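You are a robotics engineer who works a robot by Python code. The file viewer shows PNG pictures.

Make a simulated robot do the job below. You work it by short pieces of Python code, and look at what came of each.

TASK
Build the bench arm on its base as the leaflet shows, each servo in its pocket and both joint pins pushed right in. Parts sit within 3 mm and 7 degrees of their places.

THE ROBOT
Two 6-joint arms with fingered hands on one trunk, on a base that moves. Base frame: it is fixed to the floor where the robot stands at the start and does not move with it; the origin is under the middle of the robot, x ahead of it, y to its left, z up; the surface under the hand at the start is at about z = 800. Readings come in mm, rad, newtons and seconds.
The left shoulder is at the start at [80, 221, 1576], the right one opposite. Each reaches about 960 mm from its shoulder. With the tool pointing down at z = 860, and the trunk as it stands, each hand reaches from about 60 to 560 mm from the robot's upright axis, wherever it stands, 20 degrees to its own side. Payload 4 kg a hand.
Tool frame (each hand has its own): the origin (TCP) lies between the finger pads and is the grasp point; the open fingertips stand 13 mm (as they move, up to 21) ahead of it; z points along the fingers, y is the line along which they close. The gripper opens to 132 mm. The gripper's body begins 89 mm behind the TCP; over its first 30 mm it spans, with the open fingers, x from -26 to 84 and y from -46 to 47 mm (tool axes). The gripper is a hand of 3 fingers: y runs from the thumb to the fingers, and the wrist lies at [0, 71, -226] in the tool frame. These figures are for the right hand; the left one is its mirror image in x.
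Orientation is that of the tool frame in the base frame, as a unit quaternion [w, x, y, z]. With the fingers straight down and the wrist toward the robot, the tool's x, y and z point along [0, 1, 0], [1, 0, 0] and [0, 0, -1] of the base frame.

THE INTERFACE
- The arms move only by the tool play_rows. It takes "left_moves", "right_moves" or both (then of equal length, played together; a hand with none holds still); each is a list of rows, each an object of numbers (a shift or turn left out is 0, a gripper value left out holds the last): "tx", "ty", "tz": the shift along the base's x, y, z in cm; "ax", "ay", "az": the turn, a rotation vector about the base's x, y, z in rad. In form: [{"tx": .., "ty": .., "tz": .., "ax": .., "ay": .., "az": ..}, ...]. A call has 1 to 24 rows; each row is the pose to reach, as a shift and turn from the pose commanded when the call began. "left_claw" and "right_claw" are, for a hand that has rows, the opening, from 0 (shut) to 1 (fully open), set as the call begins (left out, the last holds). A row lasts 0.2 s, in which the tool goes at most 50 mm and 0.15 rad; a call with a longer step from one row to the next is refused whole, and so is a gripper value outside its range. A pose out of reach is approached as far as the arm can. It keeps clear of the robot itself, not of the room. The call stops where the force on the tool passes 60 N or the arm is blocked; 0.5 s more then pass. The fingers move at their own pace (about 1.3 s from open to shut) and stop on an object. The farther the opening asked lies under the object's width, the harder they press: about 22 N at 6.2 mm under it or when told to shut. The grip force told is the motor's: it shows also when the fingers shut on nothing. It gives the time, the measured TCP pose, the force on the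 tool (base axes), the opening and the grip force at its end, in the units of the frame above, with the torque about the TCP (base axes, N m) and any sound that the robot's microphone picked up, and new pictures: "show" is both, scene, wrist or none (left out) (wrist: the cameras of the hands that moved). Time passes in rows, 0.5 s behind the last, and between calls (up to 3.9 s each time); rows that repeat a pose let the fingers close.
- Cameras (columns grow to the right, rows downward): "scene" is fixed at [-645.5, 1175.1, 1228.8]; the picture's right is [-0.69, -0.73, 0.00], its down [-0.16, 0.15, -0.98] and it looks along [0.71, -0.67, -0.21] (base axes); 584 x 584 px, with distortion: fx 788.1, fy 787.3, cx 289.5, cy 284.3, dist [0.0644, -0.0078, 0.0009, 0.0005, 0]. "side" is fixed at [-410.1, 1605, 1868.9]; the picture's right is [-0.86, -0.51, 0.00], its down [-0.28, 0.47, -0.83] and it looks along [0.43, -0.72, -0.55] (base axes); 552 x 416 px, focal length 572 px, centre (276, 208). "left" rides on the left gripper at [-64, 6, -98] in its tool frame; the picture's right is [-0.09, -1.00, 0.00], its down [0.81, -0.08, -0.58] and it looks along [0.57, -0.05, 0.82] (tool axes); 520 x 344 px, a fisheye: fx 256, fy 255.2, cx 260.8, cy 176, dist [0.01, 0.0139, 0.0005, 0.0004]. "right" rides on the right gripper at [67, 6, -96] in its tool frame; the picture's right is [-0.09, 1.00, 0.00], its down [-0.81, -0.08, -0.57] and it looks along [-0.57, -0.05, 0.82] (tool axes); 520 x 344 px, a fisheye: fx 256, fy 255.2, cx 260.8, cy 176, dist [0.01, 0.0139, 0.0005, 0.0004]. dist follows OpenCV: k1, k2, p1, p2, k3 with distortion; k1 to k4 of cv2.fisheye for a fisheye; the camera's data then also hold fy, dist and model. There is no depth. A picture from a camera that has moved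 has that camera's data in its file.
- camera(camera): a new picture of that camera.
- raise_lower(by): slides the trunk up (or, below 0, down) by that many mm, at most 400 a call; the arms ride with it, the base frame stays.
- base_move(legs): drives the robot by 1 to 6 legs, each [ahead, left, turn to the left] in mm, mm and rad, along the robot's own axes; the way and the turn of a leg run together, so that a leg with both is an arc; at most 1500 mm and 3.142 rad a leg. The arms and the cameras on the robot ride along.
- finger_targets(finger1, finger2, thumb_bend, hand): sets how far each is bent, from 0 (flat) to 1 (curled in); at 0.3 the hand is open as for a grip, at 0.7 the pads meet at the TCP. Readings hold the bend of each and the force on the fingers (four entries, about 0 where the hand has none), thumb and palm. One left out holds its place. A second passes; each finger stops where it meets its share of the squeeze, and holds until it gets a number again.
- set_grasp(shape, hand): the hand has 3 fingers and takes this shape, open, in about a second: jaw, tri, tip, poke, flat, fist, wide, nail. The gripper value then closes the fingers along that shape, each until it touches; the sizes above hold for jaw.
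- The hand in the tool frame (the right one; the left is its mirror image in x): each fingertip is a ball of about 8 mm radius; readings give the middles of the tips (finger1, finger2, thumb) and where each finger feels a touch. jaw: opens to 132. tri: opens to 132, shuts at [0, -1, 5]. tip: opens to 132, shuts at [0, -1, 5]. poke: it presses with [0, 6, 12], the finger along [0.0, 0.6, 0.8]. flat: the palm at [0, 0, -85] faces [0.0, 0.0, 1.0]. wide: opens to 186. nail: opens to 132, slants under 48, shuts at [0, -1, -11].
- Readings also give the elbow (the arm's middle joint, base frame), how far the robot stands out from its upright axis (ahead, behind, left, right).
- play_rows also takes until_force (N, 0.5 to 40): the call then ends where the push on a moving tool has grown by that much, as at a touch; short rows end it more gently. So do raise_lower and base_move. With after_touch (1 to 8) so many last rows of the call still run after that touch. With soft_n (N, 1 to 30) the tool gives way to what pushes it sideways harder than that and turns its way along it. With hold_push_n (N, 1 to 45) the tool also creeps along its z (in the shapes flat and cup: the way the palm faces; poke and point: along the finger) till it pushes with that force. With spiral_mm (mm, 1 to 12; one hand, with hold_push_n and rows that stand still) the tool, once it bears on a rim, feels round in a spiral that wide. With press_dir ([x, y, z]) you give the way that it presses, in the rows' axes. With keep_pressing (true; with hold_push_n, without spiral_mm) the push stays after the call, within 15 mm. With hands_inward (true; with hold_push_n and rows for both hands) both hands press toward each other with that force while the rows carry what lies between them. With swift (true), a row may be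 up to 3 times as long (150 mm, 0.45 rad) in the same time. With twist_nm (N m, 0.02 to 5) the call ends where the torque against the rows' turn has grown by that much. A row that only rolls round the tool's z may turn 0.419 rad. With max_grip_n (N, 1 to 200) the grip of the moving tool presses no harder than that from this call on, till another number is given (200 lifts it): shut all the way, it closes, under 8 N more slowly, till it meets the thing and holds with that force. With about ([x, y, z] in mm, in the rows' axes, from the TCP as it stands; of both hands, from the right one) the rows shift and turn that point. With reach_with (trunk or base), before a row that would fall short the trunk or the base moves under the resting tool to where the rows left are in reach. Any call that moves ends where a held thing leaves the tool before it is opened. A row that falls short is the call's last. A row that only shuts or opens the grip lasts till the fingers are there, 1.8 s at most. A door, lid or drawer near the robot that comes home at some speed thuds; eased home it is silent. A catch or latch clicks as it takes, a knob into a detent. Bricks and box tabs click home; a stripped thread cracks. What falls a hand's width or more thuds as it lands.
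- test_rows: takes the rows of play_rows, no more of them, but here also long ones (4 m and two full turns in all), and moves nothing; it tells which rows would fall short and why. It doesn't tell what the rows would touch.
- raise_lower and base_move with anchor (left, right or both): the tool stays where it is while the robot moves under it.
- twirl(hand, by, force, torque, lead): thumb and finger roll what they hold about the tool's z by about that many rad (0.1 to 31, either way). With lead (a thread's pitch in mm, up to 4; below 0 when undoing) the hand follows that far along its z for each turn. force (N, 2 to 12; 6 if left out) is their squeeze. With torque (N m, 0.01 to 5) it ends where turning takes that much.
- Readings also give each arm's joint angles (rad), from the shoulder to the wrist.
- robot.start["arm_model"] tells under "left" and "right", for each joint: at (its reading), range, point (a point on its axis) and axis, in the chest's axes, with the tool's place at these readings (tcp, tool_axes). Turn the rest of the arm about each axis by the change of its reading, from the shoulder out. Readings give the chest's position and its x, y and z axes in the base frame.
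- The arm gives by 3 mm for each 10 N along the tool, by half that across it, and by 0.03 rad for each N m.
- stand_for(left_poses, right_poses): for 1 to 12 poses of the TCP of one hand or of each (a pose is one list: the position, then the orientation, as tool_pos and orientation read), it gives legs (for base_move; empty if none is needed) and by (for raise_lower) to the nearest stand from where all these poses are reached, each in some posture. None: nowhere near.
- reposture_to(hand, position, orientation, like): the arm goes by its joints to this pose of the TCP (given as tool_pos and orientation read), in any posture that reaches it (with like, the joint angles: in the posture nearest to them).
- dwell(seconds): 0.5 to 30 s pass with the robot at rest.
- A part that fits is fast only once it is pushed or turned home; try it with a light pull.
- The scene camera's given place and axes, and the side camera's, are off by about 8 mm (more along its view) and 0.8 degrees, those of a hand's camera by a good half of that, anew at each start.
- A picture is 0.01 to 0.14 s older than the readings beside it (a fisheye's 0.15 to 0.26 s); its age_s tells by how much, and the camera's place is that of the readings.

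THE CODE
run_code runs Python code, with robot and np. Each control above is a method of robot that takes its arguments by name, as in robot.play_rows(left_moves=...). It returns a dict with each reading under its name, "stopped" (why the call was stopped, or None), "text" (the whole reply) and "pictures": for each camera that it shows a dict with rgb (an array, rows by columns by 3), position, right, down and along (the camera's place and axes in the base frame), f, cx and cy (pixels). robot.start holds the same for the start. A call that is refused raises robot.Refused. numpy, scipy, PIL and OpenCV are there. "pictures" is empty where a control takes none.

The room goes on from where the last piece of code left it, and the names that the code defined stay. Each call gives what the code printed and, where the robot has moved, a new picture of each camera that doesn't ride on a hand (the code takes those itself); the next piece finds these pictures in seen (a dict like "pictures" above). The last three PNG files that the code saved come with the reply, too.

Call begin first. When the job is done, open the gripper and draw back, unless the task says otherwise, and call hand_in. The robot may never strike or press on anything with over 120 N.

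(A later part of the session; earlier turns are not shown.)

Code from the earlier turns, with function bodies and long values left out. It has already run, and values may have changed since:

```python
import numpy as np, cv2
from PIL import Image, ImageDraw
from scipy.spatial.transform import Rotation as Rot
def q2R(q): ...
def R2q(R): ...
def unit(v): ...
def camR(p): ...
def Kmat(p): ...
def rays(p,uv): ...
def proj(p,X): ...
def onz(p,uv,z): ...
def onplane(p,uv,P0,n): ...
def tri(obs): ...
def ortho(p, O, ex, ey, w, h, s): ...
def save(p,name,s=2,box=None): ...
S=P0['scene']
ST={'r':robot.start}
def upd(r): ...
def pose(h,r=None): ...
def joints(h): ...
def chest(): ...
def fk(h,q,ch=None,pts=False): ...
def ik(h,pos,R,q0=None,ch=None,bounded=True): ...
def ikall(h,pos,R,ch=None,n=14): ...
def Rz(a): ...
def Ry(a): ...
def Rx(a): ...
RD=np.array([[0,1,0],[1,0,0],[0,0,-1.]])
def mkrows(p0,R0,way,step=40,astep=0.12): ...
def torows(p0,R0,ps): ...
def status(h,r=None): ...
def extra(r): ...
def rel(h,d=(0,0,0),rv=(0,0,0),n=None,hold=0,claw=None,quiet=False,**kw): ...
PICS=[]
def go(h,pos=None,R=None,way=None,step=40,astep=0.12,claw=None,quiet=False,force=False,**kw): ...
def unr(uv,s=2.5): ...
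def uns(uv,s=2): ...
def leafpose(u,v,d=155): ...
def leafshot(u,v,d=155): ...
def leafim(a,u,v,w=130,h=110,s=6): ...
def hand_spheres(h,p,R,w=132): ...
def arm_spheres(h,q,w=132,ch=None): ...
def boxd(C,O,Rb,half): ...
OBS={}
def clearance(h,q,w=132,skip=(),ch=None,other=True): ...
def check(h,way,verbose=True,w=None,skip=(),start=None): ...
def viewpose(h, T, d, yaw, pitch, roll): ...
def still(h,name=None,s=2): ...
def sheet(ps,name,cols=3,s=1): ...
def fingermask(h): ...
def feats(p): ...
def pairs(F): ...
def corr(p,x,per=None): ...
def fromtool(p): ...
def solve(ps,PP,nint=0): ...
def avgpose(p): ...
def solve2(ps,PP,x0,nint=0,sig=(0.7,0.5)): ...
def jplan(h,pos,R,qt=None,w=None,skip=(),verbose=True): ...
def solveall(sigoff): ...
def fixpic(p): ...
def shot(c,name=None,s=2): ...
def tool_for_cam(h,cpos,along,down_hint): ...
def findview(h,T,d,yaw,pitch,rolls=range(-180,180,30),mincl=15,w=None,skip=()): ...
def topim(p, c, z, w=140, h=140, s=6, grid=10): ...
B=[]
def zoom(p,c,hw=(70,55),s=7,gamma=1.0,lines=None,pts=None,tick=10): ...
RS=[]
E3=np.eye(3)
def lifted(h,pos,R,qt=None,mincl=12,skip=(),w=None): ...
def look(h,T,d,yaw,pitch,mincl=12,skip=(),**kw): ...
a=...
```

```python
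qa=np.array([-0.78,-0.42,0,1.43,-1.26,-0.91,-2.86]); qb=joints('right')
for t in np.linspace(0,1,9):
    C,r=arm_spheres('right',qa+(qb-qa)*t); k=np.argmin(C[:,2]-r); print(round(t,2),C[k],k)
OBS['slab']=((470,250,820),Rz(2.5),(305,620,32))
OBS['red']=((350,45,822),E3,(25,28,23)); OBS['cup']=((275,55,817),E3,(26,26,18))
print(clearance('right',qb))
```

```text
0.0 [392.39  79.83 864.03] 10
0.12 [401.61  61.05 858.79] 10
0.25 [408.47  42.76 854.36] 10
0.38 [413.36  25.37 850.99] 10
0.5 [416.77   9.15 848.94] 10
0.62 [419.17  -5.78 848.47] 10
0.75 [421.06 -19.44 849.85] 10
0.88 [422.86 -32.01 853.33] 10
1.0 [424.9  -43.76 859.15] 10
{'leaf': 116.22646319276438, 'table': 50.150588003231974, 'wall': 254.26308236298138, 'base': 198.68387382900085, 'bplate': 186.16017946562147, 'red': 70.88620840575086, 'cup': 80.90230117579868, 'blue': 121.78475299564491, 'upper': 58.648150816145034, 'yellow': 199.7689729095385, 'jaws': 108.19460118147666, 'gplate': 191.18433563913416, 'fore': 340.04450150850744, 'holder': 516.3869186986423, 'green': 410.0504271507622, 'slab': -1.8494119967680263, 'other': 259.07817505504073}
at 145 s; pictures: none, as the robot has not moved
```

```python
print([round(float((boxd(arm_spheres('right',qa+(qb-qa)*t)[0],np.array([311,-19,817.]),E3,np.array([22,22,18.]))-arm_spheres('right',qa+(qb-qa)*t)[1]).min())) for t in np.linspace(0,1,9)])
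print(proj(S,[(311,-19,817),(275,55,817)]))
go('right',pose('right')[0]+[0,0,60])
RS2=[]
for yaw,pitch in [(100,60),(0,88),(10,58)]:
    a=look('right',(315,50,825),215,yaw,pitch)
    if a: RS2.append(a)
sheet(RS2,'a',2,1.5)
```

```text
[64, 59, 55, 53, 53, 56, 62, 72, 84]
[[396.69 323.63]
 [386.65 334.3 ]]
right p [374.4  -5.7 955.7] z [-0.66 -0.5  -0.56] y [-0.75  0.44  0.5 ] F [-0.3, 0.1, -0.1] T [0.02, 0.0, -0.01] w 131.9 gf 0.1 q [-0.14, 0.058, 0.0, 1.375, -0.705, -1.58, -2.944] stop None
  >> right joints allow a turn about the tool's z of: [1.222, 0.0]
right p [340.4 -14.7 906.9] z [ 0.33 -0.   -0.94] y [-0.73 -0.64 -0.25] F [0.8, 0.9, 0.3] T [-0.02, -0.01, -0.01] w 131.9 gf 0.0 q [0.81, -0.45, 0.0, 1.777, -2.126, 1.236, -1.897] stop None
  >> right hand out of reach, approached as far as the arm can: row 17 (row 17: the arm would meet the robot's body; short by 16.0 mm and 0.052 rad)
  >> right joints allow a turn about the tool's z of: [0.0, -1.571]
Traceback (most recent call last):
  File "code29", line 7, in <module>
    a=look('right',(315,50,825),215,yaw,pitch)
  File "code26", line 20, in look
    go(h,way=way,force=True,quiet=True); return still(h)
    ~~^^^^^^^^^^^^^^^^^^^^^^^^^^^^^^^^^
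  File "code7", line 16, in go
    if 'until_force' not in kw: raise RuntimeError('stopped')
                                ^^^^^^^^^^^^^^^^^^^^^^^^^^^^^
RuntimeError: stopped
at 155 s; pictures: scene, side
```

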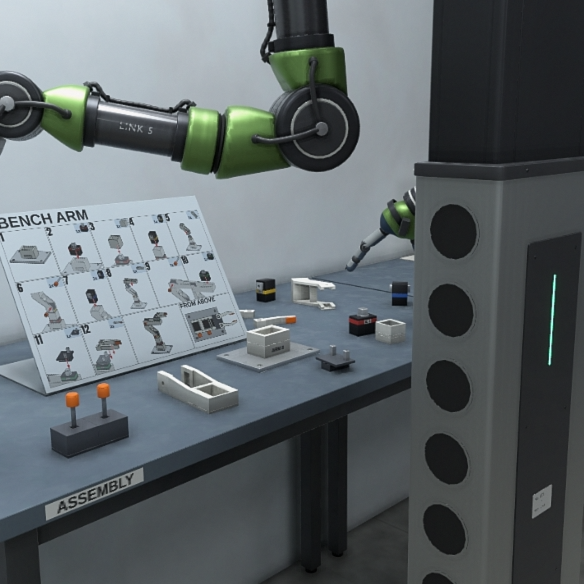

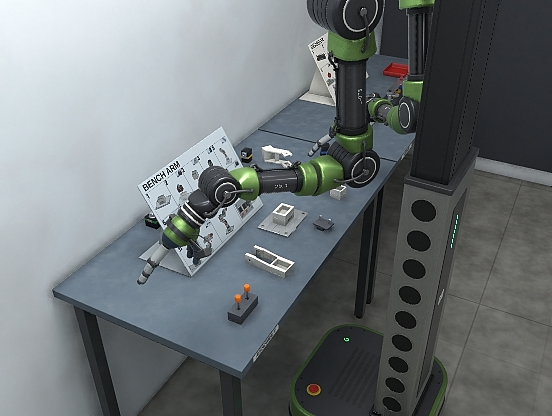

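```python
def setcol():
    c=chest()[0]; OBS['col']=((c[0]-125,c[1],1000),E3,(80,90,700))
setcol()
print({k:round(v) for k,v in clearance('right',joints('right')).items()})
print(onz(seen['scene'],[(412,165)],1150), tri([(seen['scene'],(429,163)),(seen['side'],(406,178))]))
def testway(h,way):
    p0,R0=pose(h); ps=mkrows(p0,R0,way,1e4,0.6)
    if len(ps)>24: ps=[ps[int(round(i))] for i in np.linspace(0,len(ps)-1,24)]
    t=robot.test_rows(**{h+'_moves':torows(p0,R0,ps)})['text']
    return t.startswith('every row is in reach'),t
def look(h,T,d,yaw,pitch,mincl=12,skip=(),**kw):
    b=findview(h,T,d,yaw,pitch,mincl=mincl+3,skip=skip,**kw)
    if b is None: print('no view',T,yaw,pitch); return None
    way=lifted(h,*b[1],qt=b[2],mincl=mincl,skip=skip)
    if way is None: return None
    ok,t=testway(h,way)
    if not ok: print(t); return None
    go(h,way=way,force=True,quiet=True); return still(h)
still('right','a')
```

```text
{'leaf': 236, 'table': 72, 'wall': 378, 'base': 227, 'bplate': 208, 'red': 70, 'cup': 86, 'blue': 166, 'upper': 140, 'yellow': 273, 'jaws': 132, 'gplate': 221, 'fore': 404, 'holder': 555, 'green': 533, 'slab': 20, 'col': -21, 'other': 170}
[[ 101.44  217.87 1150.  ]] (array([ -71.39,  413.8 , 1166.69]), [4.157279454568985, 2.002270660646187])
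at 156 s; pictures: scene, side, a.png
```

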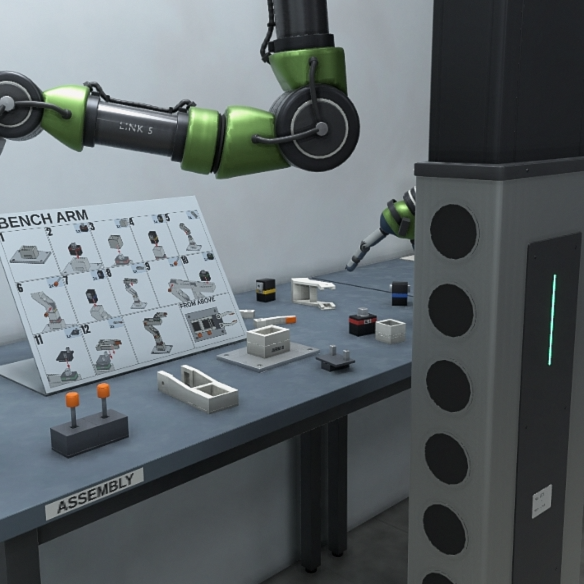

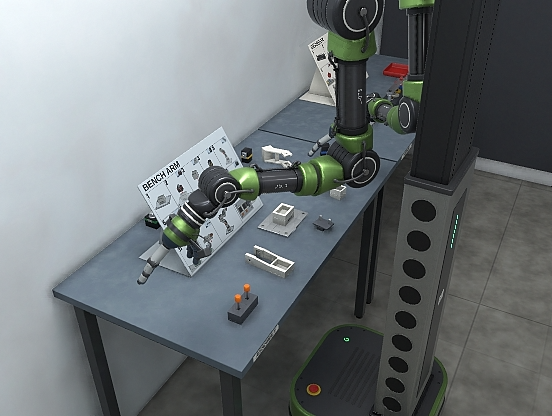

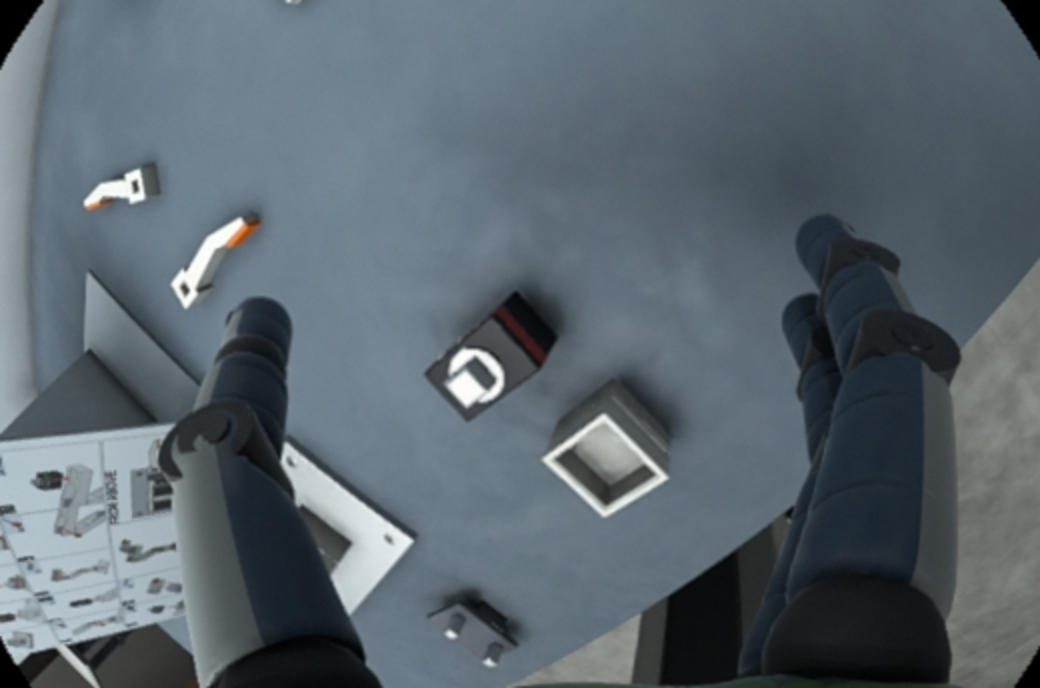

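```python
src5=r'''
from scipy.ndimage import map_coordinates, gaussian_filter
class Mod:
    def __init__(s): s.E=[]; s.B=[]
    def edge(s,a,b): s.E.append((np.array(a,float),np.array(b,float)))
    def loop(s,P):
        for i in range(len(P)): s.edge(P[i],P[(i+1)%len(P)])
    def rect(s,x0,x1,y0,y1,z): s.loop([(x0,y0,z),(x1,y0,z),(x1,y1,z),(x0,y1,z)])
    def solid(s,x0,x1,y0,y1,z0,z1): s.B.append((np.array([x0+x1,y0+y1,z0+z1])/2,np.eye(3),np.abs(np.array([x1-x0,y1-y0,z1-z0]))/2))
    def box(s,x0,x1,y0,y1,z0,z1,bottom=True,top=True,solid=True):
        if top: s.rect(x0,x1,y0,y1,z1)
        if bottom: s.rect(x0,x1,y0,y1,z0)
        for x in (x0,x1):
            for y in (y0,y1): s.edge((x,y,z0),(x,y,z1))
        if solid: s.solid(x0,x1,y0,y1,z0,z1)
    def pocket(s,x0,x1,y0,y1,z0,z1,a0,a1,b0,b1,zf,bottom=True):
        s.box(x0,x1,y0,y1,z0,z1,solid=False,bottom=bottom); s.box(a0,a1,b0,b1,zf,z1,solid=False)
        s.solid(x0,a0,y0,y1,z0,z1); s.solid(a1,x1,y0,y1,z0,z1); s.solid(x0,x1,y0,b0,z0,z1); s.solid(x0,x1,b1,y1,z0,z1); s.solid(x0,x1,y0,y1,z0,zf)
    def circle(s,c,r,axis=2,n=14):
        t=np.arange(n)*2*np.pi/n; P=np.zeros((n,3)); i,j=[(1,2),(0,2),(0,1)][axis]; P[:,i]=r*np.cos(t); P[:,j]=r*np.sin(t); s.loop(P+np.array(c,float))
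    def moved(s,t,R):
        m=Mod(); m.E=[(R@a+t,R@b+t) for a,b in s.E]; m.B=[(R@c+t,R@Rb,h) for c,Rb,h in s.B]; return m
    def __add__(s,o):
        m=Mod(); m.E=s.E+o.E; m.B=s.B+o.B; return m
    def occ(s):
        m=Mod(); m.B=s.B; return m
def visible(m,X,cam,extra=()):
    ok=np.ones(len(X),bool)
    for c,Rb,h in list(m.B)+list(extra):
        o=(X-c)@Rb; d=(cam-X)@Rb; hh=np.maximum(np.array(h)-0.25,0.01); d=np.where(np.abs(d)<1e-9,1e-9,d)
        t1=(-hh-o)/d; t2=(hh-o)/d; lo=np.minimum(t1,t2).max(1); hi=np.maximum(t1,t2).min(1)
        ok&=~((hi>np.maximum(lo,0))&(lo<1))
    return ok
def samples(m,ds=2.0):
    I=[];T=[]
    for i,(a,b) in enumerate(m.E):
        n=max(1,int(np.linalg.norm(b-a)/ds)); t=(np.arange(n)+.5)/n
        if n>4: t=t[1:-1]
        I+=[i]*len(t); T+=list(t)
    return np.array(I),np.array(T)
def spts(m,I,T):
    E=np.array(m.E); return E[I,0]+(E[I,1]-E[I,0])*T[:,None], (E[I,1]-E[I,0])
def vislines(m,p,extra=()):
    out=[]
    for a,b in m.E:
        n=max(1,int(np.linalg.norm(b-a)/1.5)); P=np.linspace(a,b,n+1); v=visible(m,(P[1:]+P[:-1])/2,np.array(p['position']),extra); i=0
        while i<n:
            if v[i]:
                j=i
                while j<n and v[j]: j+=1
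                out.append((P[i],P[j])); i=j
            else: i+=1
    return out
def findedges(p,X,D,rad,gam=0.8):
    if 'g' not in p: p['g']=[gaussian_filter((p['rgb'][...,c]/255.)**gam*255,0.5) for c in range(3)]
    uv=proj(p,X); t=proj(p,X+D/np.linalg.norm(D,axis=1)[:,None]*0.5)-uv; ln=np.linalg.norm(t,axis=1); t/=np.maximum(ln,1e-9)[:,None]; n=np.c_[-t[:,1],t[:,0]]
    s=np.arange(-rad-1,rad+1.01,0.2); g=0
    prof=np.zeros((3,len(X),len(s)))
    for k in (-1,0,1):
        P=uv[:,None]+n[:,None]*s[None,:,None]+t[:,None]*k
        for c in range(3): prof[c]+=map_coordinates(p['g'][c],[P[...,1],P[...,0]],order=1,mode='nearest')/3
    g=np.sqrt((gaussian_filter(prof,(0,0,2),order=(0,0,1))**2).mean(0))/0.2
    pk=(g[:,1:-1]>=g[:,:-2])&(g[:,1:-1]>g[:,2:])&(np.abs(s[1:-1])<=rad)
    sc=np.where(pk,np.sqrt(g[:,1:-1])*np.exp(-0.5*(s[1:-1]/(0.7*rad))**2),0); k=sc.argmax(1)+1; i=np.arange(len(X))
    a,b,c=g[i,k-1],g[i,k],g[i,k+1]; off=s[k]+0.2*0.5*(a-c)/np.minimum(a-2*b+c,-1e-6)
    H,W=p['rgb'].shape[:2]
    ok=(sc.max(1)>0)&(b>3.5)&(uv[:,0]>3)&(uv[:,0]<W-4)&(uv[:,1]>3)&(uv[:,1]<H-4)&(ln>0.08)
    if 'mask' in p:
        ui=np.clip(np.round(uv).astype(int),0,[W-1,H-1]); ok&=p['mask'][ui[:,1],ui[:,0]]>0
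    return uv+n*off[:,None],n,np.where(ok,np.minimum(b/15,1),0)
def fit(fn,P,free,pics,rads=(5,3,2,1.5,1.5),prior=None,ds=2.0,verbose=True,shift=0.0):
    # fn(P,pic)->Mod in the base frame
    P=dict(P); P0=dict(P); prior=prior or {}; nf=len(free); sh=np.zeros((len(pics),2))
    for rad in rads:
        data=[]
        for k,p in enumerate(pics):
            m=fn(P,p); I,T=samples(m,ds); X,D=spts(m,I,T); v=visible(m,X,np.array(p['position']))
            if v.sum()==0: data.append(None); continue
            uv,n,w=findedges(p,X[v],D[v],rad); g=w>0; data.append((I[v][g],T[v][g],uv[g],n[g],w[g]))
        def f(x):
            Q=dict(P); Q.update(zip(free,x[:nf])); r=[]
            for k,(p,d) in enumerate(zip(pics,data)):
                if d is None or len(d[0])==0: continue
                X,_=spts(fn(Q,p),d[0],d[1]); r.append(((proj(p,X)+(x[nf+2*k:nf+2*k+2] if shift else 0)-d[2])*d[3]).sum(1)*np.sqrt(d[4]))
            r=np.concatenate(r); pr=[(Q[k]-P0[k])/prior.get(k,30) for k in free]
            return np.r_[r,pr,x[nf:]/shift if shift else []],len(r)
        x=np.array([P[k] for k in free]+(list(sh.ravel()) if shift else []),float)
        for it in range(4):
            r,M=f(x); J=np.array([(f(x+1e-2*e)[0]-r)/1e-2 for e in np.eye(len(x))]).T
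            w=1/(1+(r/(0.3*rad))**2); w[M:]=1
            x=x-np.linalg.solve(J.T@(J*w[:,None]),J.T@(r*w))
        P.update(zip(free,map(float,x[:nf])))
        if shift: sh=x[nf:].reshape(-1,2)
    sd=np.sqrt(np.diag(np.linalg.inv(J.T@(J*w[:,None]))))
    if verbose: print(' '.join(f'{k}={P[k]:.2f}({s:.1f})' for k,s in zip(free,sd)),'| n',M,'med',round(float(np.median(np.abs(r[:M]))),2))
    return P
def show(fn,P,pics,name='a',s=6,cols=3,hw=None,gamma=0.8,draw=True):
    ims=[]; hs=[]; cs=[]
    for p in pics:
        m=fn(P,p); uv=proj(p,np.array(m.E).reshape(-1,3)); cs.append((uv.min(0)+uv.max(0))/2); hs.append((uv.max(0)-uv.min(0))/2+7)
    hw=hw or tuple(int(v) for v in np.max(hs,0)); s=max(1,min(s,int(1600/cols/2/hw[0]+0.3)))
    for p,c in zip(pics,cs): ims.append(zoom(p,c,hw,s,gamma,lines=vislines(fn(P,p),p) if draw else None,tick=20))
    sheet(ims,name,min(cols,len(ims)),1)
def TR(P): return np.array([P['x'],P['y'],P['z']],float), Rz(P['yaw'])@Ry(P.get('ry',0))@Rx(P.get('rx',0))
def mbase(P):
    m=Mod(); m.box(-P['pl']/2,P['pl']/2,-P['pw']/2,P['pw']/2,0,P['pt'],bottom=False)
    m.pocket(-P['l']/2,P['l']/2,-P['w']/2,P['w']/2,P['pt'],P['h'],-P['il']/2,P['il']/2,-P['iw']/2,P['iw']/2,P['fl']); return m
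def mflat(P):
    m=Mod(); l,w,h=P['l']/2,P['w']/2,P['h']; m.box(-l,l,-w,w,0,h); s=P['hs']/2; hx=P.get('hx',0)
    m.box(hx-s,hx+s,-s,s,h+P['dt'],P['hh'],bottom=False); m.circle((hx,0,h+P['dt']),P['dr']); return m
def mcup(P):
    m=Mod(); m.pocket(-P['l']/2,P['l']/2,-P['w']/2,P['w']/2,0,P['h'],-P['il']/2,P['il']/2,-P['iw']/2,P['iw']/2,P['fl']); return m
def world(mf): return lambda P,p=None: mf(P).moved(*TR(P))
'''
open('lib5.py','w').write(src5); exec(src5)
for p in B+RS: p['mask']=fingermask('right')
Pb=dict(x=360.6,y=285,z=800,yaw=-87.6,pl=140,pw=100,pt=6,l=62,w=43,h=846-800,il=48,iw=30,fl=20)
Pb=fit(world(mbase),Pb,['x','y','yaw','pl','pw','pt','l','w','h','il','iw','fl'],B,rads=(6,4,3,2,1.5,1.5))
show(world(mbase),Pb,B,'a',cols=2)
a=RS[0]; Image.fromarray(np.hstack([topim(a,(340,15),834,120,120,6),topim(RS[3],(340,15),834,120,120,6)])).save('b.png')
```

```text
x=360.40(0.0) y=285.09(0.1) yaw=-87.46(0.1) pl=149.45(0.2) pw=109.65(0.1) pt=7.47(0.2) l=61.43(0.2) w=46.01(0.2) h=47.11(0.2) il=46.71(0.2) iw=30.53(0.2) fl=29.71(0.3) | n 1441 med 0.28
at 156 s; pictures: a.png, b.png
```

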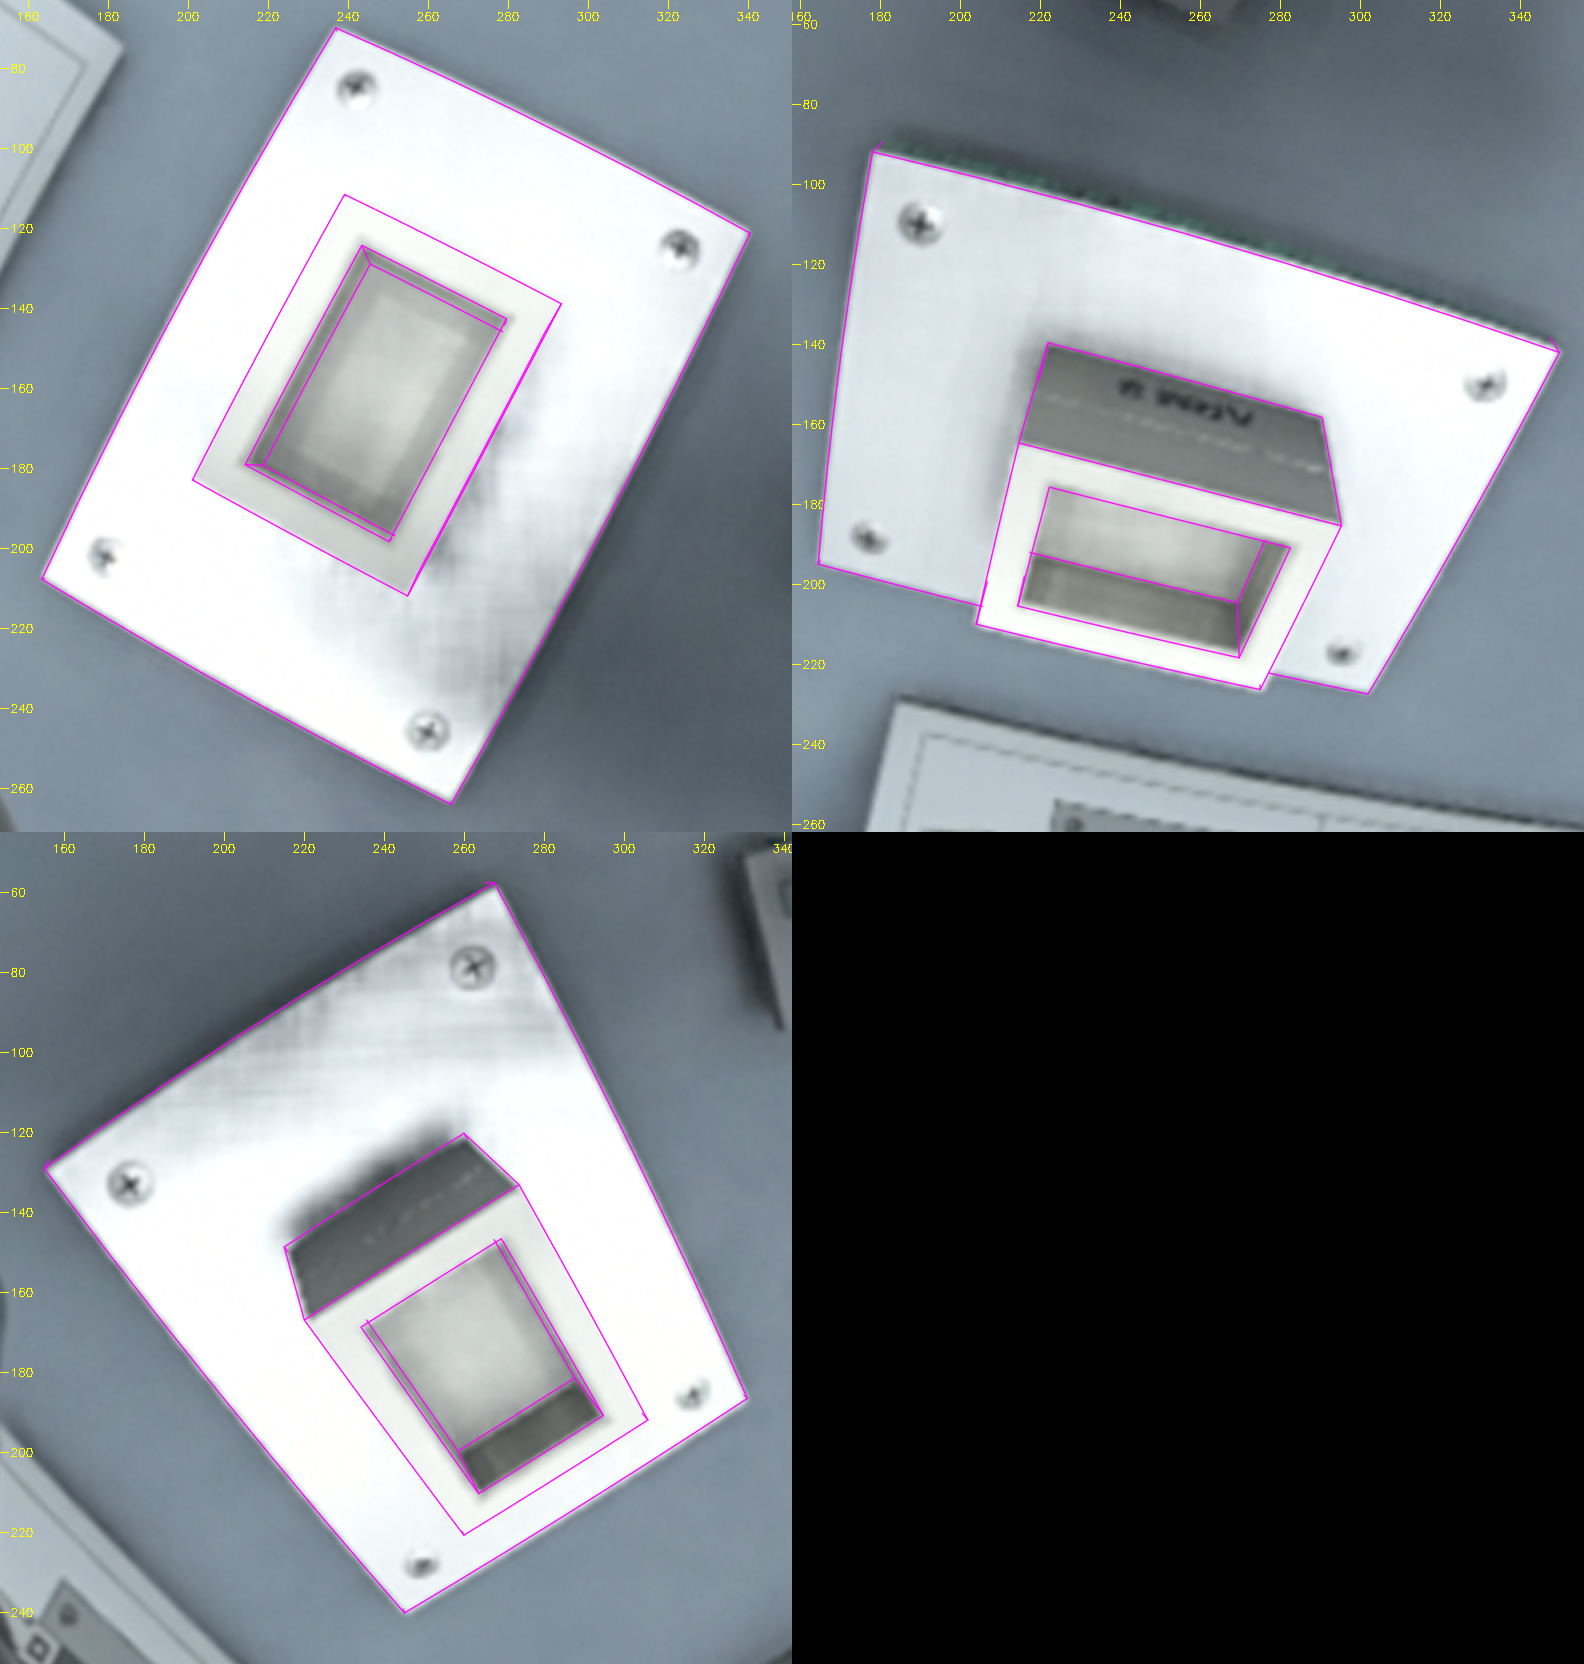

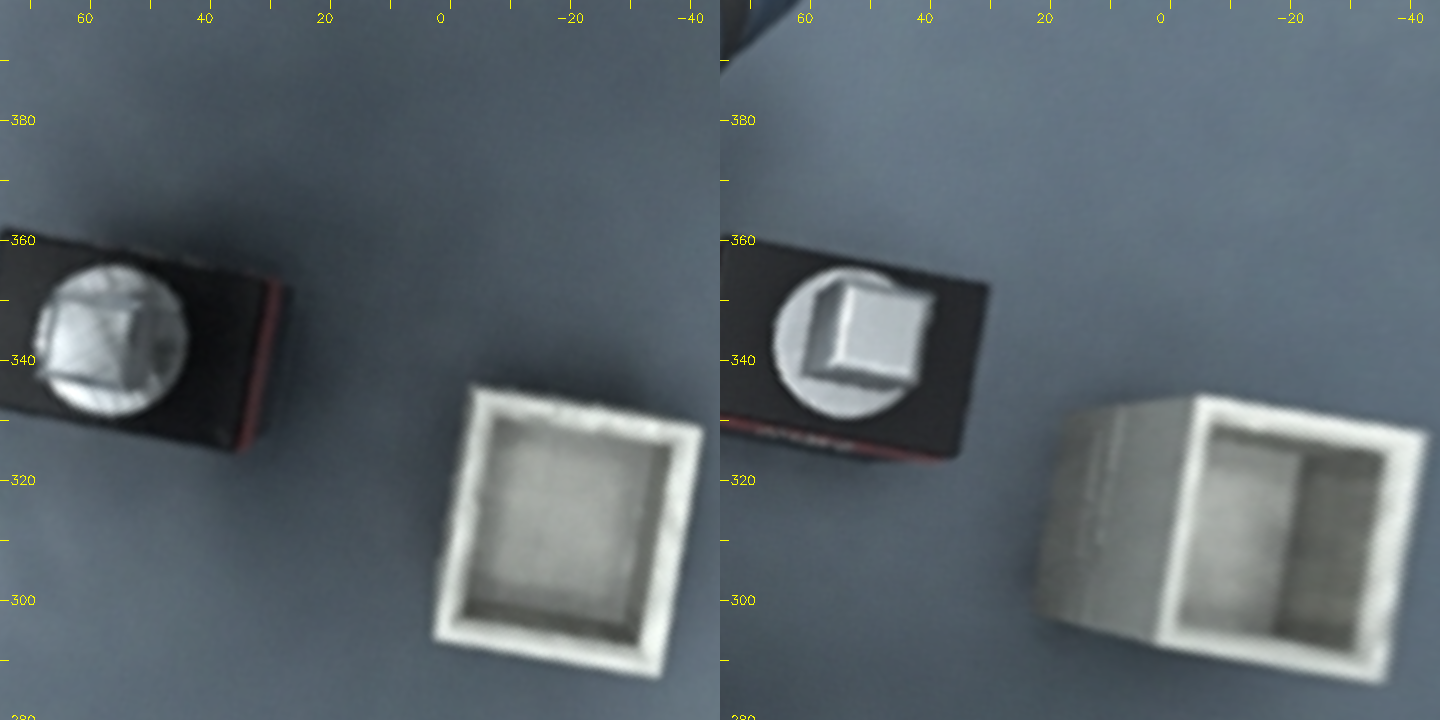

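```python
cur=PICS[-1]; cur['mask']=fingermask('right')
Pr=dict(x=342.5,y=55,z=800,yaw=-100,l=44,w=29,h=31,hs=14,dt=2,hh=45,dr=12,hx=0)
Pr=fit(world(mflat),Pr,['x','y','yaw','l','w','h','hs','hh','dr','dt','hx'],RS+[cur],rads=(4,3,2,1.5,1.5))
show(world(mflat),Pr,RS+[cur],'a',cols=3)
Pc0=dict(x=311,y=-19.5,z=800,yaw=-100,l=37,w=42,h=34,il=29,iw=34,fl=16)
Pc0=fit(world(mcup),Pc0,['x','y','yaw','l','w','h','il','iw','fl'],RS[:4],rads=(4,3,2,1.5,1.5))
Pc=dict(Pc0,x=275,y=55)
Image.fromarray(topim(cur,(275,55),834,80,80,6)).save('c.png')
show(world(mcup),Pc0,RS[:4],'b',cols=4)
```

```text
x=343.23(0.1) y=55.05(0.1) yaw=-100.94(0.2) l=45.51(0.1) w=29.07(0.1) h=34.97(0.2) hs=14.79(0.2) hh=44.33(0.4) dr=12.46(0.1) dt=3.78(0.3) hx=-0.01(0.1) | n 991 med 0.36
x=310.79(0.1) y=-19.54(0.1) yaw=-98.91(0.2) l=38.11(0.2) w=40.90(0.2) h=34.53(0.1) il=30.97(0.2) iw=34.42(0.2) fl=17.28(0.4) | n 771 med 0.47
at 156 s; pictures: a.png, c.png, b.png
```

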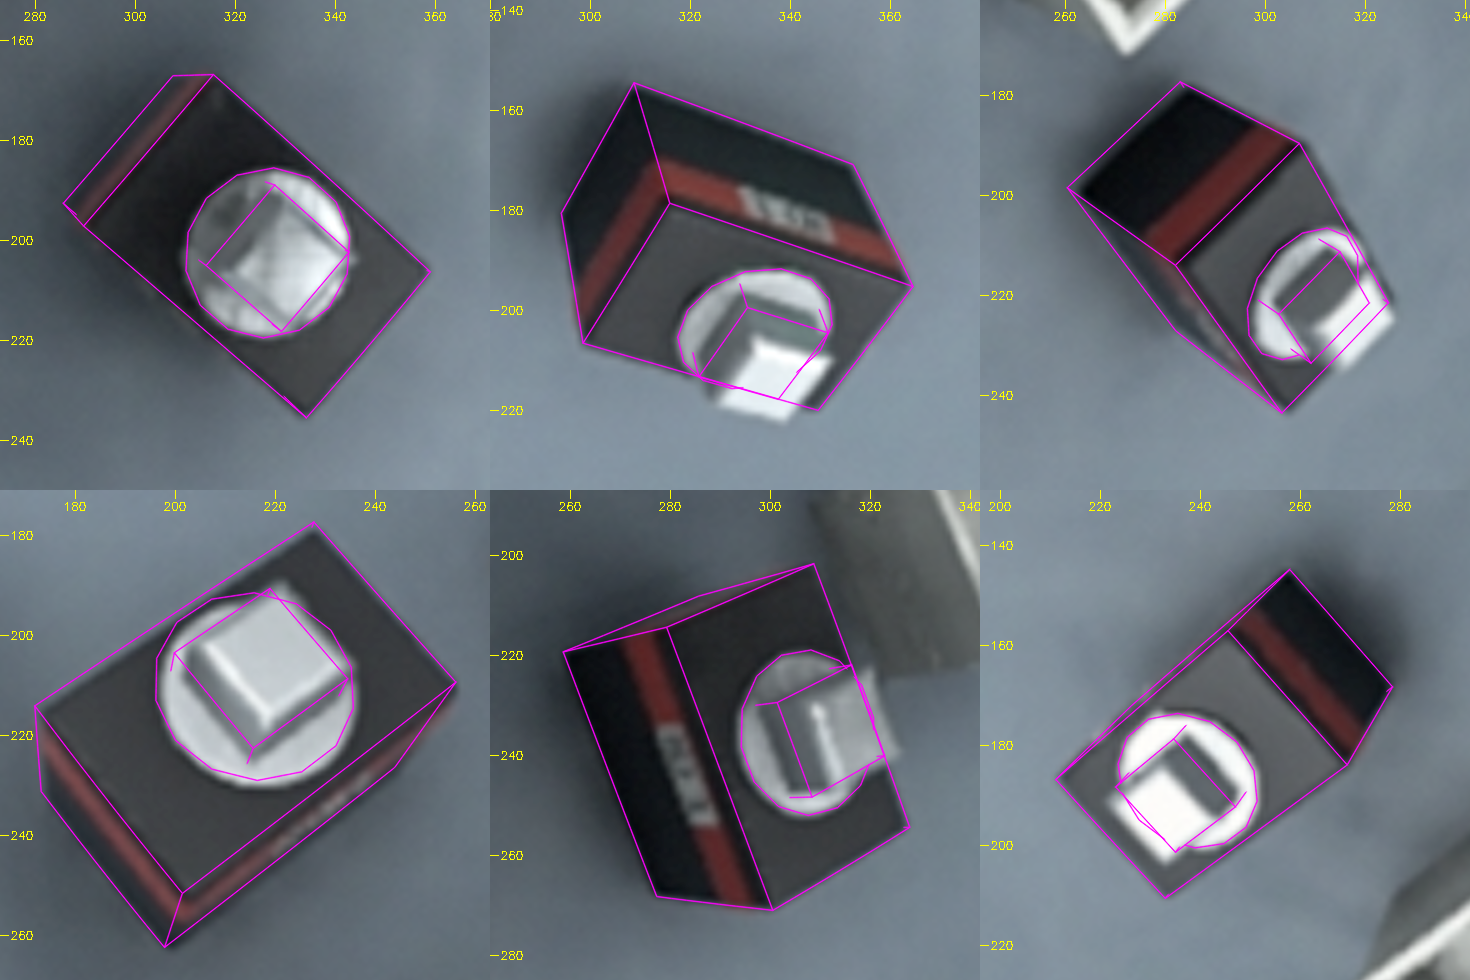

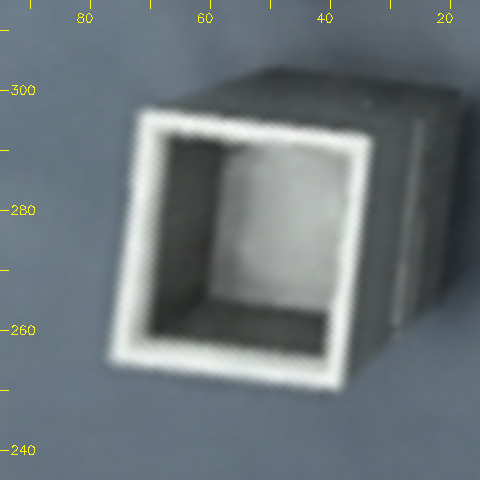

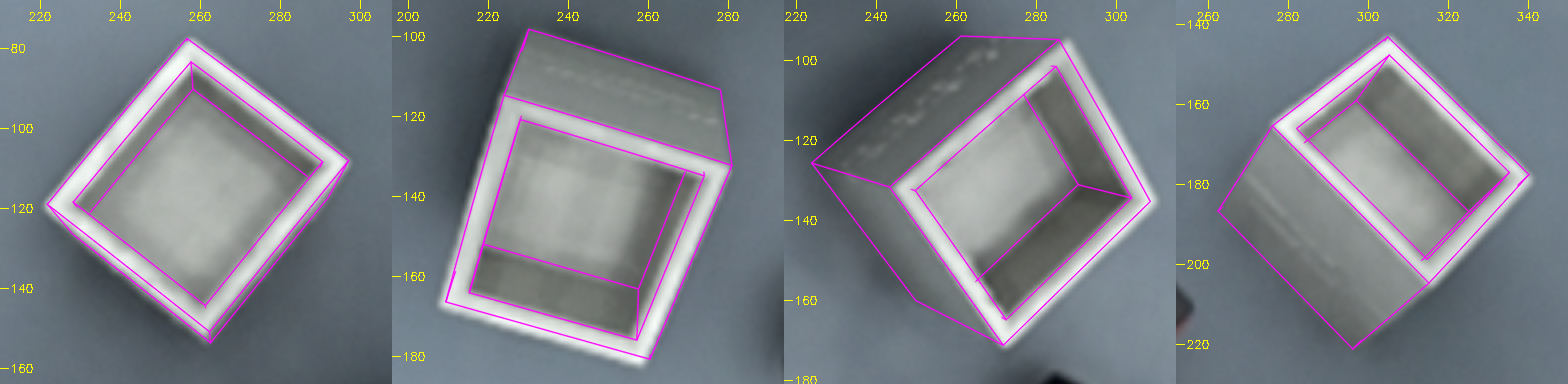

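```python
Pr.update(hh=50,dt=3); Pr=fit(world(mflat),Pr,['x','y','yaw','l','w','h','hs','hh','dr','dt'],RS+[cur],rads=(2,1.5,1.5))
Pc=dict(Pc0,x=273.5,y=54.5,yaw=-95); Pc=fit(world(mcup),Pc,['x','y','yaw'],[cur],rads=(4,3,2,1.5))
OBS['red']=((Pr['x'],Pr['y'],825),Rz(Pr['yaw']),(23,15,25)); OBS['cup']=((Pc['x'],Pc['y'],817),Rz(Pc['yaw']),(19,21,18))
def Rdown(yaw): return Rz(yaw)@RD   # tool y points along this heading
for dy in (0,90,180,270):
    print(dy,'pick',[(q,round(m,2)) for q,m in ikall('right',np.array([343,55,833.]),Rdown(Pr['yaw']+dy))])
    print('   place',[(q,round(m,2)) for q,m in ikall('right',np.array([360,285,900.]),Rdown(Pb['yaw']+dy))])
```

```text
x=343.32(0.0) y=54.98(0.1) yaw=-101.14(0.2) l=45.21(0.1) w=29.14(0.1) h=35.39(0.2) hs=13.42(0.2) hh=50.60(0.3) dr=12.45(0.1) dt=3.44(0.3) | n 994 med 0.33
x=274.43(0.1) y=54.09(0.1) yaw=-96.68(0.6) | n 210 med 0.17
0 pick [(array([ 0.35, -0.22,  0.  ,  1.47, -2.45,  1.43, -1.89]), 0.41), (array([ 0.35, -0.22,  0.  ,  1.47,  0.69, -1.43,  1.25]), 0.58)]
   place [(array([-0.44, -0.15,  0.  ,  1.62, -2.46,  1.24, -1.33]), 0.4), (array([-0.44, -0.15,  0.  ,  1.62,  0.68, -1.24,  1.82]), 0.77)]
90 pick [(array([ 0.11, -0.04,  0.  ,  1.3 ,  0.06, -1.96,  0.09]), 0.05)]
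   place []
180 pick [(array([-0.16, -0.18,  0.  ,  1.44, -0.65, -1.55, -1.1 ]), 0.46), (array([-0.16, -0.18,  0.  ,  1.44,  2.49,  1.55,  2.04]), 0.37)]
   place [(array([-0.78,  0.06,  0.  ,  1.4 , -0.53, -1.92, -0.9 ]), 0.09), (array([-0.78,  0.06,  0.  ,  1.4 ,  2.61,  1.92,  2.24]), 0.09)]
270 pick [(array([ 0.05, -0.4 ,  0.  ,  1.61, -0.19, -0.53, -2.87]), 0.14)]
   place [(array([-0.76, -0.21,  0.  ,  1.67,  2.6 ,  0.97,  0.92]), 0.26), (array([-0.77, -0.21,  0.  ,  1.67, -0.54, -0.97, -2.22]), 0.78)]
at 156 s; pictures: none, as the robot has not moved
```

```python
def travel(h,pos,R,qt=None,mincl=12,skip=(),w=None,**kw):
    way=lifted(h,np.array(pos,float),R,qt=qt,mincl=mincl,skip=skip,w=w)
    if way is None: raise RuntimeError('no path')
    ok,t=testway(h,way)
    if not ok: raise RuntimeError(t)
    return go(h,way=way,force=True,**kw)
def grip(h,claw,rows=1,**kw):
    r=upd(robot.play_rows(**{h+'_moves':[{'tx':0.0}]*rows,h+'_claw':float(claw)},**kw)); status(h); print('  tips',r[h+'_fingertips'],'ff',r[h+'_finger forces']); extra(r); return r
Rg=Rdown(Pr['yaw'])
travel('right',(Pr['x'],Pr['y'],900),Rg,skip=('col',))
grip('right',0.5,3)
a=still('right','a'); a['mask']=None; del a['mask']
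Pr2=fit(world(mflat),Pr,['x','y','yaw'],[a],rads=(3,2,1.5))
```

```text
right p [344.2  55.  899.1] z [-0. -0. -1.] y [-0.19 -0.98  0.  ] F [0.2, -0.3, -0.4] T [0.02, -0.02, 0.03] w 131.9 gf 0.0 q [0.361, -0.284, 0.0, 1.733, -2.457, 1.583, -1.78] stop None
  >> right joints allow a turn about the tool's z of: [1.222, -0.698]
right p [344.3  54.6 898.8] z [-0. -0. -1.] y [-0.19 -0.98  0.  ] F [0.1, 0.2, 0.6] T [0.04, 0.0, 0.04] w 65.6 gf 0.0 q [0.363, -0.284, 0.0, 1.731, -2.457, 1.585, -1.784] stop None
  tips [[12.0, 41.8, 5.4], [-11.8, 39.7, 5.0], [-0.2, -42.6, 4.3]] ff [0.1, 0.0, 0.0, 0.0, 0.1, 0.0]
  >> right joints allow a turn about the tool's z of: [1.222, -0.698]
x=343.39(0.1) y=53.83(0.1) yaw=-100.43(0.6) | n 161 med 0.35
at 160 s; pictures: scene, side, a.png
```

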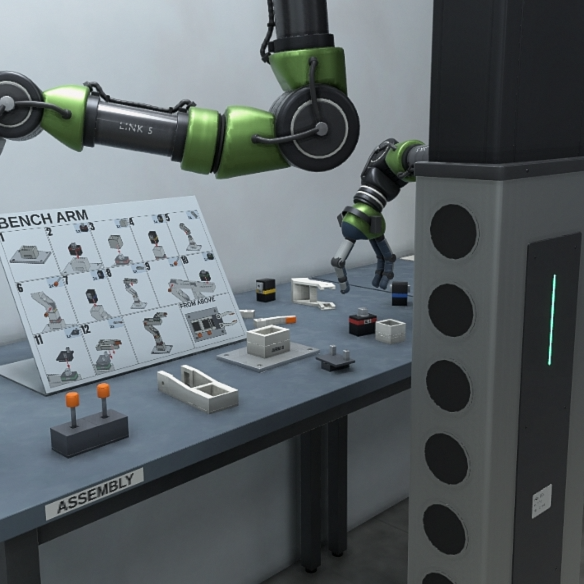

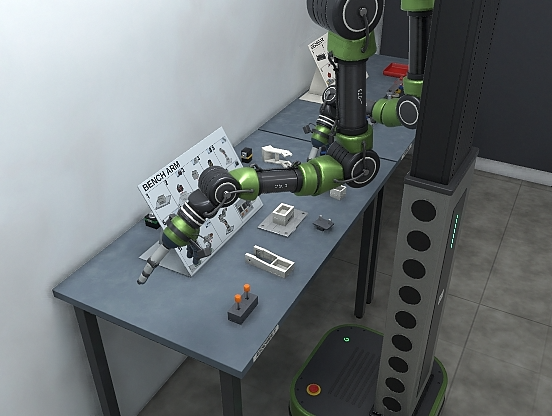

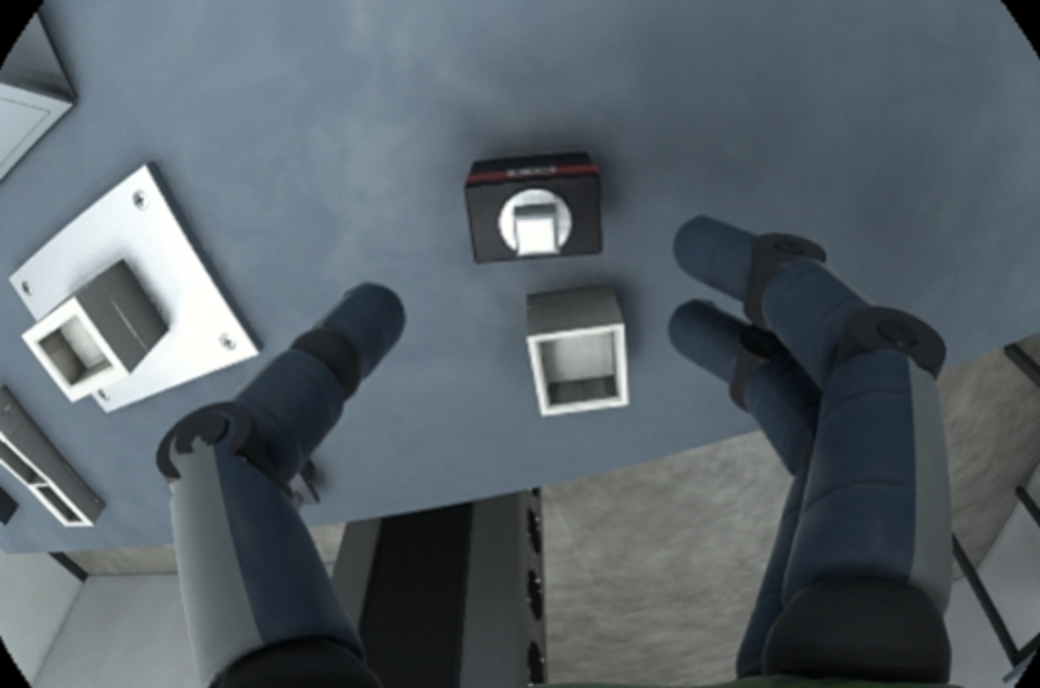

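```python
def fine(h,pos,R=None,tol=0.6,it=2,step=20):
    # go there, then correct by the averaged pose reading
    R=pose(h)[1] if R is None else R; pos=np.array(pos,float)
    go(h,pos,R,step=step,quiet=True,force=True)
    for k in range(it):
        a=still(h); t,Rt=a['tool']; d=pos-t; rv=Rot.from_matrix(R@Rt.T).as_rotvec()
        if np.linalg.norm(d)<tol and np.linalg.norm(rv)<0.005: break
        rel(h,d,rv,quiet=True)
    else: a=still(h)
    print('fine',h,a['tool'][0],'err',pos-a['tool'][0],Rot.from_matrix(R@a['tool'][1].T).as_rotvec(degrees=True),'F',ST['r'][h+'_wrist_force']); return a
a=fine('right',(343.3,54.6,833),Rg); save(a,'a')
grip('right',0,8)
b=still('right','b')
```

```text
fine right [342.56  54.23 832.62] err [0.74 0.37 0.38] [-0.19  0.22 -0.15] F [-0.6, -0.8, 0.5]
right p [341.7  54.7 832.4] z [ 0.  0. -1.] y [-0.19 -0.98 -0.  ] F [0.6, 0.3, -0.3] T [0.0, -0.01, -0.04] w 41.8 gf 21.9 q [0.372, -0.227, 0.0, 1.477, -2.445, 1.438, -1.916] stop None
  tips [[12.1, 30.0, 5.4], [-11.8, 28.8, 5.1], [-0.2, -28.5, 2.2]] ff [10.7, 10.7, 0.0, 0.0, 21.4, 0.0]
  >> right joints allow a turn about the tool's z of: [1.222, -1.047]
at 168 s; pictures: scene, side, a.png, b.png
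```

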